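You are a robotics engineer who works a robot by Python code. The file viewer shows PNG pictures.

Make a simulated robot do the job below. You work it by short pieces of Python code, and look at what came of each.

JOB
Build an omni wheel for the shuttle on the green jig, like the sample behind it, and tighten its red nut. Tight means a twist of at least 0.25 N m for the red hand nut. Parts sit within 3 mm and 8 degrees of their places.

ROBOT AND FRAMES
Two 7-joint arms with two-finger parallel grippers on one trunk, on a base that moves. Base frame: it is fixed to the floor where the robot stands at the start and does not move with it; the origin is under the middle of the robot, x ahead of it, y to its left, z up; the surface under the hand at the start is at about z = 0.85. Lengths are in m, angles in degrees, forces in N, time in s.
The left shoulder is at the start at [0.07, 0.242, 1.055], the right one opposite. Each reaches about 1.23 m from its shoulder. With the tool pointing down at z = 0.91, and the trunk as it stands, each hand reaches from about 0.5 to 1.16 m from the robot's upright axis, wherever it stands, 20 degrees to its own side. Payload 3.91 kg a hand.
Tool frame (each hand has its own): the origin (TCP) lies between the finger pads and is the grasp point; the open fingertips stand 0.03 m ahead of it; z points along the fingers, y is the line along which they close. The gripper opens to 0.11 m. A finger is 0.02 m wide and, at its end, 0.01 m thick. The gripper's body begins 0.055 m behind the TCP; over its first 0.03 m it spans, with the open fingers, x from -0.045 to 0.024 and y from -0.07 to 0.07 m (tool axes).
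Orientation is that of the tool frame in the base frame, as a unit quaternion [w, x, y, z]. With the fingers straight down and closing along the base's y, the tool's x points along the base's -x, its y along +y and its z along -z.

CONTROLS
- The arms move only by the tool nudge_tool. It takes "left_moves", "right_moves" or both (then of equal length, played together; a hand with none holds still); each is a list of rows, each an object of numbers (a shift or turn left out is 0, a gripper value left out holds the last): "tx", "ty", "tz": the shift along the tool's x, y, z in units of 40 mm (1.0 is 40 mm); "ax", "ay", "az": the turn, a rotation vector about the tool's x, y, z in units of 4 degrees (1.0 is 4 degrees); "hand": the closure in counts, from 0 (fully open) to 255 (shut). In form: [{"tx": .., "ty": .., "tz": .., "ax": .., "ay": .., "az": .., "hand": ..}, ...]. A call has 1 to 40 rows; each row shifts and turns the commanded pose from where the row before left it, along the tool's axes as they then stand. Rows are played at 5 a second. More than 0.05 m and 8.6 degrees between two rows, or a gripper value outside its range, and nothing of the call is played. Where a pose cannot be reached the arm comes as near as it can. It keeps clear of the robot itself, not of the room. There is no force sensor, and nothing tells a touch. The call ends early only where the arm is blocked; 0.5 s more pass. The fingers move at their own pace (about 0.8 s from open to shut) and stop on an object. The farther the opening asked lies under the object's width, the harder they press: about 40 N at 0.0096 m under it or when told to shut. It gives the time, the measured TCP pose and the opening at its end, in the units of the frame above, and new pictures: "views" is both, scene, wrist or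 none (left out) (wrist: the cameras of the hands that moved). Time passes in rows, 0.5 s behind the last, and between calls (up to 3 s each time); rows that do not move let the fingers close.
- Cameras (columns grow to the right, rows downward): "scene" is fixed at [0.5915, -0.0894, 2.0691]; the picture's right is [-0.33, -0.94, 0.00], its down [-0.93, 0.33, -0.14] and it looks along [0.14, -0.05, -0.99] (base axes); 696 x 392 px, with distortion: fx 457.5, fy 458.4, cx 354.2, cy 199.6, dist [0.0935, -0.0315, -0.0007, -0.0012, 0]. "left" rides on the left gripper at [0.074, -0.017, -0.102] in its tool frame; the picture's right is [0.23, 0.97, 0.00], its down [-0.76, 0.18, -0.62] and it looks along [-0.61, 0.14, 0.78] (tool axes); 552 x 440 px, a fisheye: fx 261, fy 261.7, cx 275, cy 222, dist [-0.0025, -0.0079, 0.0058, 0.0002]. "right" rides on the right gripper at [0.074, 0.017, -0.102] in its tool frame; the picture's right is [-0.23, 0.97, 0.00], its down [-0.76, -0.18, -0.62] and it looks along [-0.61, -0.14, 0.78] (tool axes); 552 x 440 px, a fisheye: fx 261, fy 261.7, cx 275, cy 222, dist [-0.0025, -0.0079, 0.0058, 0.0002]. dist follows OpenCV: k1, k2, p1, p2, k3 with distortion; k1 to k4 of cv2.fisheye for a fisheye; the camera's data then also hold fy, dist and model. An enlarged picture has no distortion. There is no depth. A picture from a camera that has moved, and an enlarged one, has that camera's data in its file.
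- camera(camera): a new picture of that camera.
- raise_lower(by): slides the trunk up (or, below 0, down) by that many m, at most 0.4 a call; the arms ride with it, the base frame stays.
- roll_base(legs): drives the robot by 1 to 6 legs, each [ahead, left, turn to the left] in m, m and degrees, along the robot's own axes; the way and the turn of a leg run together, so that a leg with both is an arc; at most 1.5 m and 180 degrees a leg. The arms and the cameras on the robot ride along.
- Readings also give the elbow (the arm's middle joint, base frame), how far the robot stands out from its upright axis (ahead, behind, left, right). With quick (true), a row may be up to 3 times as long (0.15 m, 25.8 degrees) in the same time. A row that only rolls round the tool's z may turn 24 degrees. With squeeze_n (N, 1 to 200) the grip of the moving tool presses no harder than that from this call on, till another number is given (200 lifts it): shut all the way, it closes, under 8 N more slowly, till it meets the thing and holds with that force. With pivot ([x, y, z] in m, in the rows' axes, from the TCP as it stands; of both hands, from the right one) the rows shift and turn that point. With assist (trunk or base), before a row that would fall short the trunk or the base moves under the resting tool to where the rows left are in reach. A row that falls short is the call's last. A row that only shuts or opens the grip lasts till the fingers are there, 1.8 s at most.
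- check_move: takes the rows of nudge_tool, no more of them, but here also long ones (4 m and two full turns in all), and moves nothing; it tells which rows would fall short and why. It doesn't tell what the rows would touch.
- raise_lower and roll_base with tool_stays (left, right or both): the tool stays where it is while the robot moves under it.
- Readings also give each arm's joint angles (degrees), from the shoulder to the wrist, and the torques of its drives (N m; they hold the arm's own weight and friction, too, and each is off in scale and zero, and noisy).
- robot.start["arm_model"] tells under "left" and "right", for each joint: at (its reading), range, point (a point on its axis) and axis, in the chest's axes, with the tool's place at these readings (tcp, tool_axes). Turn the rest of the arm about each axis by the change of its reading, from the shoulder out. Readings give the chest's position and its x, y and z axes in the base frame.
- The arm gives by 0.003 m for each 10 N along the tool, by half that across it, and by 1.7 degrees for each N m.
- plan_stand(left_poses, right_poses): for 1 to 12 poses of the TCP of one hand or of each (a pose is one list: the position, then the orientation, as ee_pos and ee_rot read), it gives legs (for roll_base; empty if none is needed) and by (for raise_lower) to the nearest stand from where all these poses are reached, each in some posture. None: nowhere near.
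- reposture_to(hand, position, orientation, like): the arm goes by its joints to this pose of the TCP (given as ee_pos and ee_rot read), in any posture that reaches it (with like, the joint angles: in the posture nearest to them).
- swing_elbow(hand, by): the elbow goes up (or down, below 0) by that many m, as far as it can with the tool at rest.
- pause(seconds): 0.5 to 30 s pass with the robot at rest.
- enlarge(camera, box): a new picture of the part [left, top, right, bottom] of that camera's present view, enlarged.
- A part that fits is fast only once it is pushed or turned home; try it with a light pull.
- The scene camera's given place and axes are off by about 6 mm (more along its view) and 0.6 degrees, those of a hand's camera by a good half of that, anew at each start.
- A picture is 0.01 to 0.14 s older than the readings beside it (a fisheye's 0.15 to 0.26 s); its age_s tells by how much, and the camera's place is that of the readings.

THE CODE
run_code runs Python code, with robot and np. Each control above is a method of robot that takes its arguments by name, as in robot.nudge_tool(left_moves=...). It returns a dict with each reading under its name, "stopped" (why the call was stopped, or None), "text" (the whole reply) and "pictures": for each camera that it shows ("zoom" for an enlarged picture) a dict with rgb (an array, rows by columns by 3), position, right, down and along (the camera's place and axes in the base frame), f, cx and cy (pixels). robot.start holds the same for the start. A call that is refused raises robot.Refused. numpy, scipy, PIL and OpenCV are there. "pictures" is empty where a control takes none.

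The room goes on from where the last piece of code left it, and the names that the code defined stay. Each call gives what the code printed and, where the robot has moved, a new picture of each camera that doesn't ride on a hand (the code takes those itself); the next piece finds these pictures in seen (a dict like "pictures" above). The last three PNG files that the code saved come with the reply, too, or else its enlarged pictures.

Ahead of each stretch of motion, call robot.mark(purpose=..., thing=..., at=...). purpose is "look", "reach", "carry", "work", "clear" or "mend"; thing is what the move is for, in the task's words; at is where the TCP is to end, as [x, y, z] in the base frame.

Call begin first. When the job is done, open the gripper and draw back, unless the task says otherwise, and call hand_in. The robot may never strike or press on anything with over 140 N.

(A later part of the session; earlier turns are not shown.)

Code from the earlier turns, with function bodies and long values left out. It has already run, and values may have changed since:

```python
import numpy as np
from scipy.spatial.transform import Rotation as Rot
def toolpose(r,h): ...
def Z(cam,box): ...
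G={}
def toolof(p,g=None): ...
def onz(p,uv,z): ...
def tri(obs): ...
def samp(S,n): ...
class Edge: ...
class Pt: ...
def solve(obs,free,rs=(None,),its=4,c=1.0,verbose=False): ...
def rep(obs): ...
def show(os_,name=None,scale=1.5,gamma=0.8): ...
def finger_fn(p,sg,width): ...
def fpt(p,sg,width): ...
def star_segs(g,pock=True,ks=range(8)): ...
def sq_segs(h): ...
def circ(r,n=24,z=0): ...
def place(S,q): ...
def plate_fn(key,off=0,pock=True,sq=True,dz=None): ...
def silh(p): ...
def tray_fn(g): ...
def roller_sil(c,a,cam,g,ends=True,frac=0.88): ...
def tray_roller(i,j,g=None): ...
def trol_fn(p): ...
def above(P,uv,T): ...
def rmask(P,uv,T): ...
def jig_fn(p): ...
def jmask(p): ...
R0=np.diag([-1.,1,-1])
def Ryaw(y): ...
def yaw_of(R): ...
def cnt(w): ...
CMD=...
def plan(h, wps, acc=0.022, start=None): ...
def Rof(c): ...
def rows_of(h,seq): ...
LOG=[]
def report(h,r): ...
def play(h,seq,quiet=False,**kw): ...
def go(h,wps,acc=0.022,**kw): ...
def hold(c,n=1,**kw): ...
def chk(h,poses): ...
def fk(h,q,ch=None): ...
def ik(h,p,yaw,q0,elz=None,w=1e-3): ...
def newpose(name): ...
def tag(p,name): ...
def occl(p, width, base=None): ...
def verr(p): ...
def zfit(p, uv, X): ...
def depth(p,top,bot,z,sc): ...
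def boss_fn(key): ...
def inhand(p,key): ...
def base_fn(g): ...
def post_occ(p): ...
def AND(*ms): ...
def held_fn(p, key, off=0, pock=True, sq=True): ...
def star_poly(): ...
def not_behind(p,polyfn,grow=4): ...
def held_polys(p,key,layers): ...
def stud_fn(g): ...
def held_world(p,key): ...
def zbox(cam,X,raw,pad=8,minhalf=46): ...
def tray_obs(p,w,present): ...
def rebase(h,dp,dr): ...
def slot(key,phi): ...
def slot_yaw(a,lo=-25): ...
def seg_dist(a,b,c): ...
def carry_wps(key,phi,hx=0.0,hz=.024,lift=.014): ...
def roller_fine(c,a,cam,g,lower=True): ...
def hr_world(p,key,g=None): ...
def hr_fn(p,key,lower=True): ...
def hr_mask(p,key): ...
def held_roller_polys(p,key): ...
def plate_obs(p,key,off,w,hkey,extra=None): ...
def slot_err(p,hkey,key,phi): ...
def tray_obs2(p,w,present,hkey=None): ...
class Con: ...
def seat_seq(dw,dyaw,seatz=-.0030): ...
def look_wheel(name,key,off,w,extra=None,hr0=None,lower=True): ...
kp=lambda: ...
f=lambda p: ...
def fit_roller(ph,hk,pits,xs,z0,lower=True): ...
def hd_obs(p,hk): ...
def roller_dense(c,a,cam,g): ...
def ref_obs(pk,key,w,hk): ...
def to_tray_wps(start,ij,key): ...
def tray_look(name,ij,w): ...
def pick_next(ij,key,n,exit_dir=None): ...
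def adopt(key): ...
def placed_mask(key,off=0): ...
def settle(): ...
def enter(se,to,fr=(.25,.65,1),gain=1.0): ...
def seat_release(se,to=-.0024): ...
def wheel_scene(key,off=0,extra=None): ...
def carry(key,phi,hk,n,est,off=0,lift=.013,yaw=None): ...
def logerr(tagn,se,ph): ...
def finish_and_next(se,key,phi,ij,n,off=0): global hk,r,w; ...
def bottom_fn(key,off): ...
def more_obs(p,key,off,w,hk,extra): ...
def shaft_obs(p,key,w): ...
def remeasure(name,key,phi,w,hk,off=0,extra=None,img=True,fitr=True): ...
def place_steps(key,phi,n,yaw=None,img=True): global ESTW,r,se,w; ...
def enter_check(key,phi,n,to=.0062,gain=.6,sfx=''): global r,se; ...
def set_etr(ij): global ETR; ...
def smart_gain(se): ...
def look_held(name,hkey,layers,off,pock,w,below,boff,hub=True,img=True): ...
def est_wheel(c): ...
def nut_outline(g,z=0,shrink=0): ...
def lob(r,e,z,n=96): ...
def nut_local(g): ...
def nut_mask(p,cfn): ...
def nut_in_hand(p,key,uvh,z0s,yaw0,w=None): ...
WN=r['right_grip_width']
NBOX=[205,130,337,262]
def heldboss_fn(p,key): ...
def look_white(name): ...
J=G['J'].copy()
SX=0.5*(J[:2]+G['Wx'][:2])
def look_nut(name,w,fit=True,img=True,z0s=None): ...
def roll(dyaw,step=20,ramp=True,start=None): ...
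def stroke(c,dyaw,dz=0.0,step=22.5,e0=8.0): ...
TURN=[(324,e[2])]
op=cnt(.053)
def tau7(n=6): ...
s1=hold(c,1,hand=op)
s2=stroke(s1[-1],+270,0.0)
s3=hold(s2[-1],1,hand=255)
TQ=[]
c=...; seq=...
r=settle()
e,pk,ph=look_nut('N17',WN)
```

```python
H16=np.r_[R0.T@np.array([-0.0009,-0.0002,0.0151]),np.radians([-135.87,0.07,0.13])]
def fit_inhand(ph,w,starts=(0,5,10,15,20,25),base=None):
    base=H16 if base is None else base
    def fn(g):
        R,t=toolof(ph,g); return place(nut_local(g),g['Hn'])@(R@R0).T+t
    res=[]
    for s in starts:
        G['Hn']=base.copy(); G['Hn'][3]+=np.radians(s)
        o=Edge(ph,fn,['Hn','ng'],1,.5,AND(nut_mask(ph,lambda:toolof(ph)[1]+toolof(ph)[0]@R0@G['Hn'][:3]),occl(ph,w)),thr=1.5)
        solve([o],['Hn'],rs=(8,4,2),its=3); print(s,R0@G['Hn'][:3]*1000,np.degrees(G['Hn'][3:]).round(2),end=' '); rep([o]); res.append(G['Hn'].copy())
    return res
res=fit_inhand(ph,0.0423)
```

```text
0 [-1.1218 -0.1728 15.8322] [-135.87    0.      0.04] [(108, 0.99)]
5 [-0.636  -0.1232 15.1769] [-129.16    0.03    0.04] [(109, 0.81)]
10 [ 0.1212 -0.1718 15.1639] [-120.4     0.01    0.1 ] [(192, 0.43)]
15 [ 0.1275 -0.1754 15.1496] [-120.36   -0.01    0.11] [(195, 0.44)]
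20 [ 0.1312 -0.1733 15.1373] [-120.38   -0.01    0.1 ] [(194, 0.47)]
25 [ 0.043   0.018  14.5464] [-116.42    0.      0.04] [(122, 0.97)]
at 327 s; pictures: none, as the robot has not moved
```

```python
robot.mark(purpose='work',thing='red hand nut',at=[0.7396,-0.1495,0.9875])
T2=[]
def yawerr(r):
    R,t=toolpose(r,'right'); return np.degrees(Rot.from_matrix(R@Rof(CMD['right']).T).as_rotvec())[2]
for k in range(4):
    c=dict(CMD['right'])
    seq=(hold(c,2) if k==0 else [])+[{**c,'yaw':c['yaw']-d} for d in (3,6)]
    r=play('right',seq,squeeze_n=30,views='none')
    t7=r['right_joint torques'][6]; T2.append((round(float(CMD['right']['yaw'])),t7,round(float(yawerr(r)),2),r['right_grip_width']))
    if t7>0.08 or r['stopped']: break
r=settle(); report('right',r)
newpose('N18a'); ph=tag(Z('right',NBOX),'N18a'); res=fit_inhand(ph,r['right_grip_width'],starts=(15,20,25,30,35)); print(T2)
```

```text
4 rows
right t=327.8 pos [ 0.7387 -0.1499  0.9879] err mm [-0.1451  1.3336  1.    ] rot err [-0.28  0.08  1.04] w 0.0417 stopped None
   q [104.4, 42.9, -93.6, 107.2, 101.7, -92.5, 59.3] tau [44.7, -2.56, 14.17, -2.26, 0.16, -0.54, -0.08] base [0.0015, -0.0024, -0.0] chest [0.0107, 0.0, 1.0509]
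2 rows
right t=328.5 pos [ 0.739  -0.1499  0.988 ] err mm [0.1549 1.3336 1.1   ] rot err [-0.5  -0.15  0.74] w 0.0413 stopped None
   q [105.0, 42.9, -94.4, 107.3, 101.7, -92.0, 65.5] tau [44.47, -3.61, 14.57, -1.9, 0.28, -0.73, -0.21] base [0.0015, -0.0024, -0.0] chest [0.0107, 0.0004, 1.052]
2 rows
right t=329.3 pos [ 0.7386 -0.1497  0.988 ] err mm [-0.2451  1.5336  1.1   ] rot err [-0.36  0.18  1.35] w 0.0411 stopped None
   q [105.0, 42.9, -94.5, 107.2, 102.0, -92.0, 70.9] tau [45.66, -2.41, 14.04, -3.8, -0.1, -0.63, 0.23] base [0.0015, -0.0024, -0.0] chest [0.0106, 0.0006, 1.052]
right t=329.8 pos [ 0.7386 -0.1498  0.988 ] err mm [-0.2451  1.4336  1.1   ] rot err [-0.37  0.07  0.89] w 0.0406 stopped None
   q [105.0, 42.9, -94.5, 107.2, 102.0, -92.0, 71.3] tau [46.35, -4.09, 14.2, -3.51, -0.5, -1.41, 0.2] base [0.0015, -0.0024, -0.0] chest [0.0106, 0.0006, 1.052]
15 [ 0.088   0.0675 13.6522] [-123.72    0.02    0.  ] [(108, 0.86)]
20 [-0.7493 -0.1411 14.881 ] [-113.75   -0.06   -0.02] [(116, 0.86)]
25 [-1.0729 -0.1881 15.1803] [-104.9     0.01    0.03] [(183, 0.44)]
30 [-1.0742 -0.1883 15.1819] [-104.9     0.01    0.02] [(183, 0.44)]
35 [-1.0703 -0.1877 15.1755] [-104.9     0.01    0.03] [(183, 0.44)]
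[(4, -0.08, 1.04, 0.0417), (-2, -0.21, 0.74, 0.0413), (-8, 0.23, 1.35, 0.0411)]
at 330 s; pictures: scene, 620_zoom.png
```

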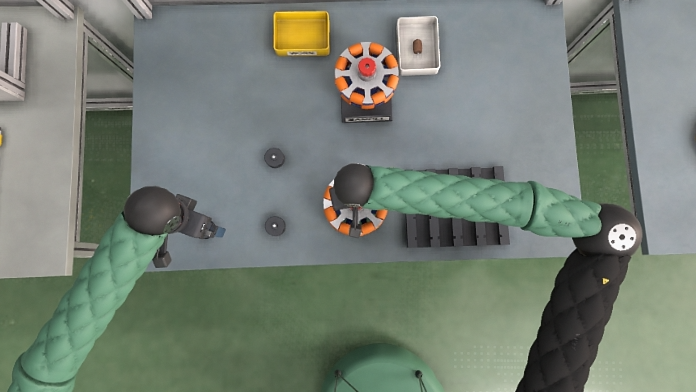

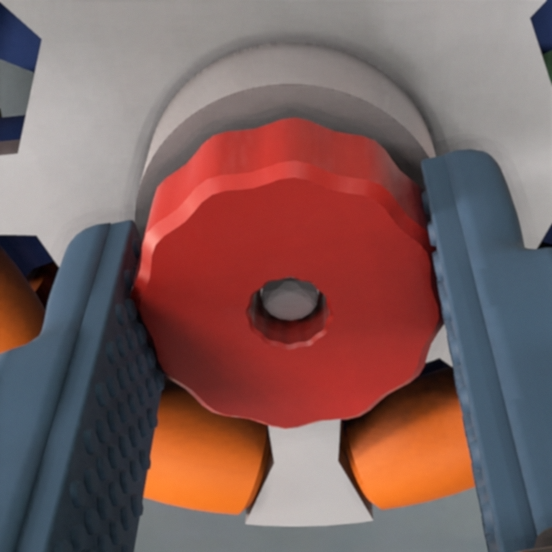

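```python
G['Hn']=res[-1].copy()
e,pk,ph=look_nut('N18',0.0406)
print('white plate pose',(G['Wx'][:3]-np.r_[SX,J[2]])*1000, 'ng',G['ng'])
base=[l[2]['right_joint torques'][6] for l in LOG[-22:-5] if l[0]=='right']; print(np.round(base,2),np.mean(base),np.std(base))
```

```text
[(181, 0.46), (109, 0.23), (16, 0.92), (34, 0.32)]
in hand [-1.0784 -0.1897 15.1944] [-104.93    0.01    0.02] | nut top vs jig mm [-0.2598  0.0481 79.3564] tilt [ 0.16 -0.08] | true-cmd [-0.4629  2.3103  0.9467] [-0.43 -0.01  0.94]
white plate pose [ 0.1595  0.0232 41.4222] ng [0.0215 0.0242 0.0199 0.0053 0.0012 0.0142]
[-0.48 -0.24 -0.41 -0.5  -0.42 -0.45 -0.65 -0.48 -0.5  -0.37 -0.29 -0.35 -0.39 -0.48 -0.63 -0.54 -0.25] -0.4370588235294117 0.11312485064701758
at 330 s; pictures: z1.png
```

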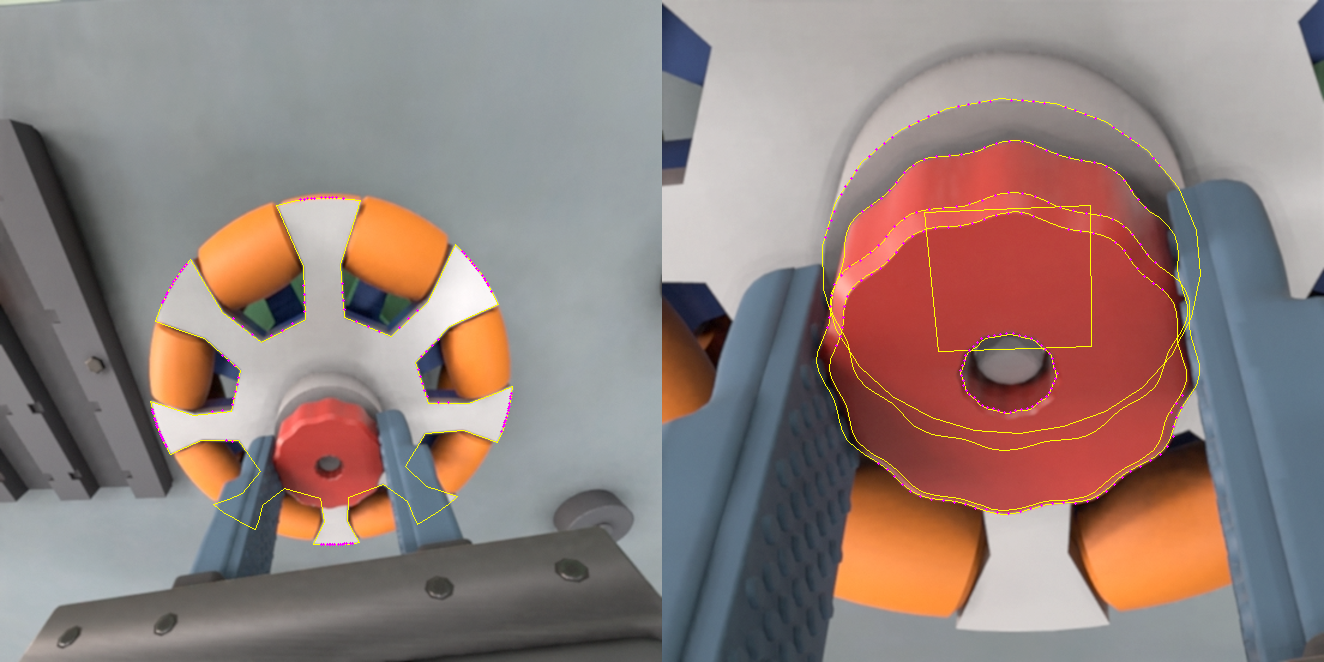

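```python
c=dict(CMD['right'])
s1=hold(c,1,hand=cnt(.060))
s2=plan('right',[dict(z=1.075,v=0.03,r=0.04,hand=0),dict(p=np.array([0.72,-0.34,1.10]),v=0.046)],start=s1[-1])
seq=s1+s2
print(np.round([q['p'] for q in seq],3))
r=robot.check_move(right_moves=rows_of('right',seq)); print(r['text'][:200])
robot.mark(purpose='clear',thing='red hand nut',at=[0.72,-0.34,1.10])
r=play('right',seq,squeeze_n=200,views='none')
r=settle(); report('right',r)
a=Z('scene',[295,167,419,237]); b=Z('scene',[305,38,429,108]); w=robot.camera(camera='right'); l=robot.camera(camera='left')
from PIL import Image
Image.fromarray(np.vstack([a['rgb'],b['rgb']])).save('fin1.png')
Image.fromarray(np.hstack([l['pictures']['left']['rgb'],w['pictures']['right']['rgb']])).save('fin2.png')
```

```text
[[ 0.739 -0.151  0.987]
 [ 0.739 -0.151  0.998]
 [ 0.739 -0.151  1.025]
 [ 0.739 -0.154  1.053]
 [ 0.737 -0.173  1.075]
 [ 0.733 -0.214  1.083]
 [ 0.728 -0.256  1.089]
 [ 0.724 -0.298  1.094]
 [ 0.721 -0.329  1.099]
 [ 0.72  -0.34   1.1  ]]
every row is in reach
10 rows
right t=333.1 pos [ 0.7206 -0.3378  1.1027] err mm [0.6 2.2 2.7] rot err [-0.38 -0.04  0.09] w 0.1099 stopped None
   q [112.3, 57.7, -91.3, 105.2, 106.1, -103.4, 57.2] tau [36.37, -11.11, 13.5, -2.32, 0.25, -0.36, -0.3] base [0.0015, -0.0024, -0.0] chest [0.0112, -0.0012, 1.0515]
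right t=333.6 pos [ 0.7206 -0.3377  1.1027] err mm [0.6 2.3 2.7] rot err [-0.38 -0.04  0.09] w 0.1099 stopped None
   q [112.3, 57.7, -91.3, 105.2, 106.1, -103.4, 57.2] tau [36.49, -10.71, 12.82, -2.78, 0.39, -0.4, -0.28] base [0.0015, -0.0024, -0.0] chest [0.0112, -0.0012, 1.0515]
at 334 s; pictures: scene, fin1.png, fin2.png
```

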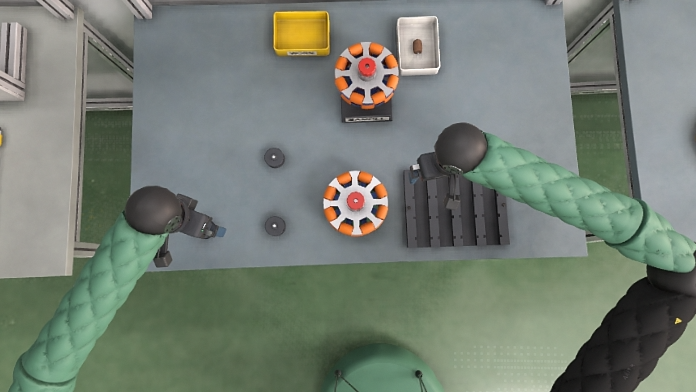

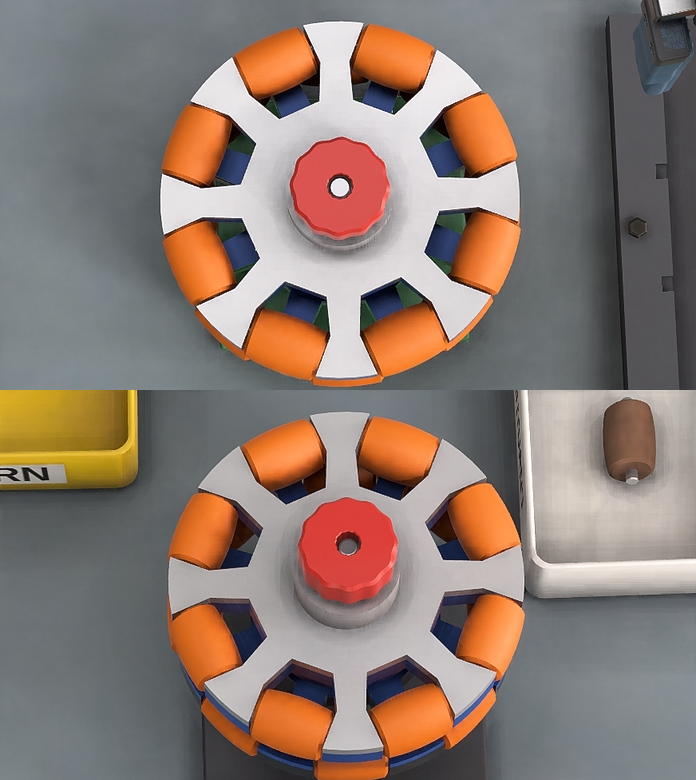

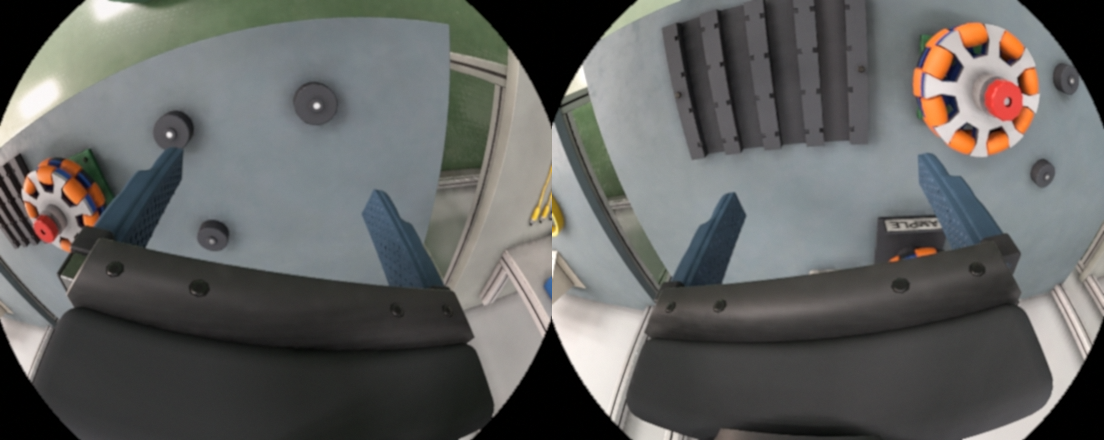

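```python
a=Z('right',[340,10,510,170]); b=Z('left',[10,140,130,260])
h=min(a['rgb'].shape[0],b['rgb'].shape[0])
Image.fromarray(np.hstack([a['rgb'][:h],b['rgb'][:h]])).save('fin3.png')
```

```text
at 334 s; pictures: fin3.png
```

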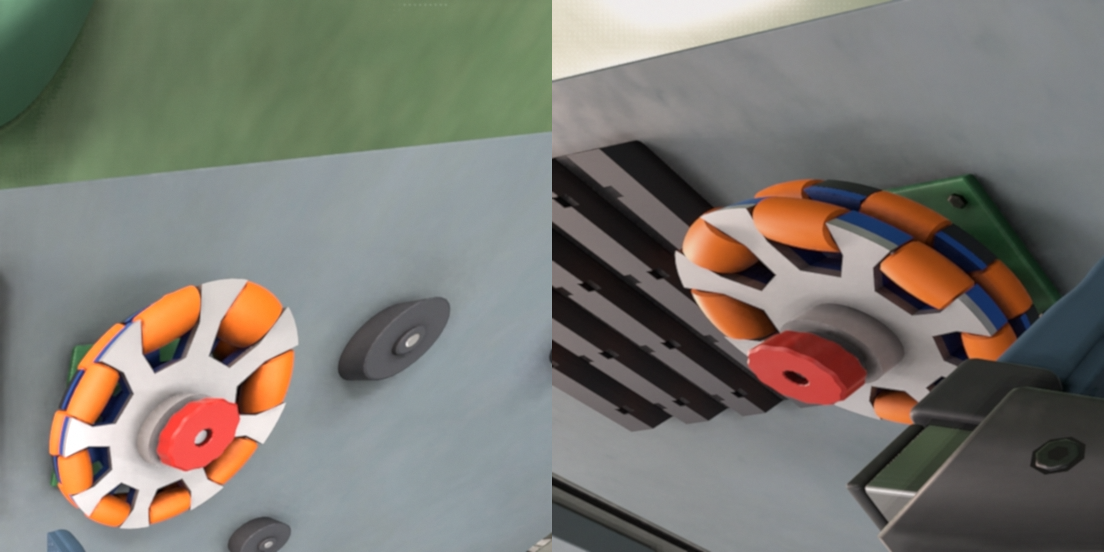

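Request:
hand_in()

```text
Handed in.
```

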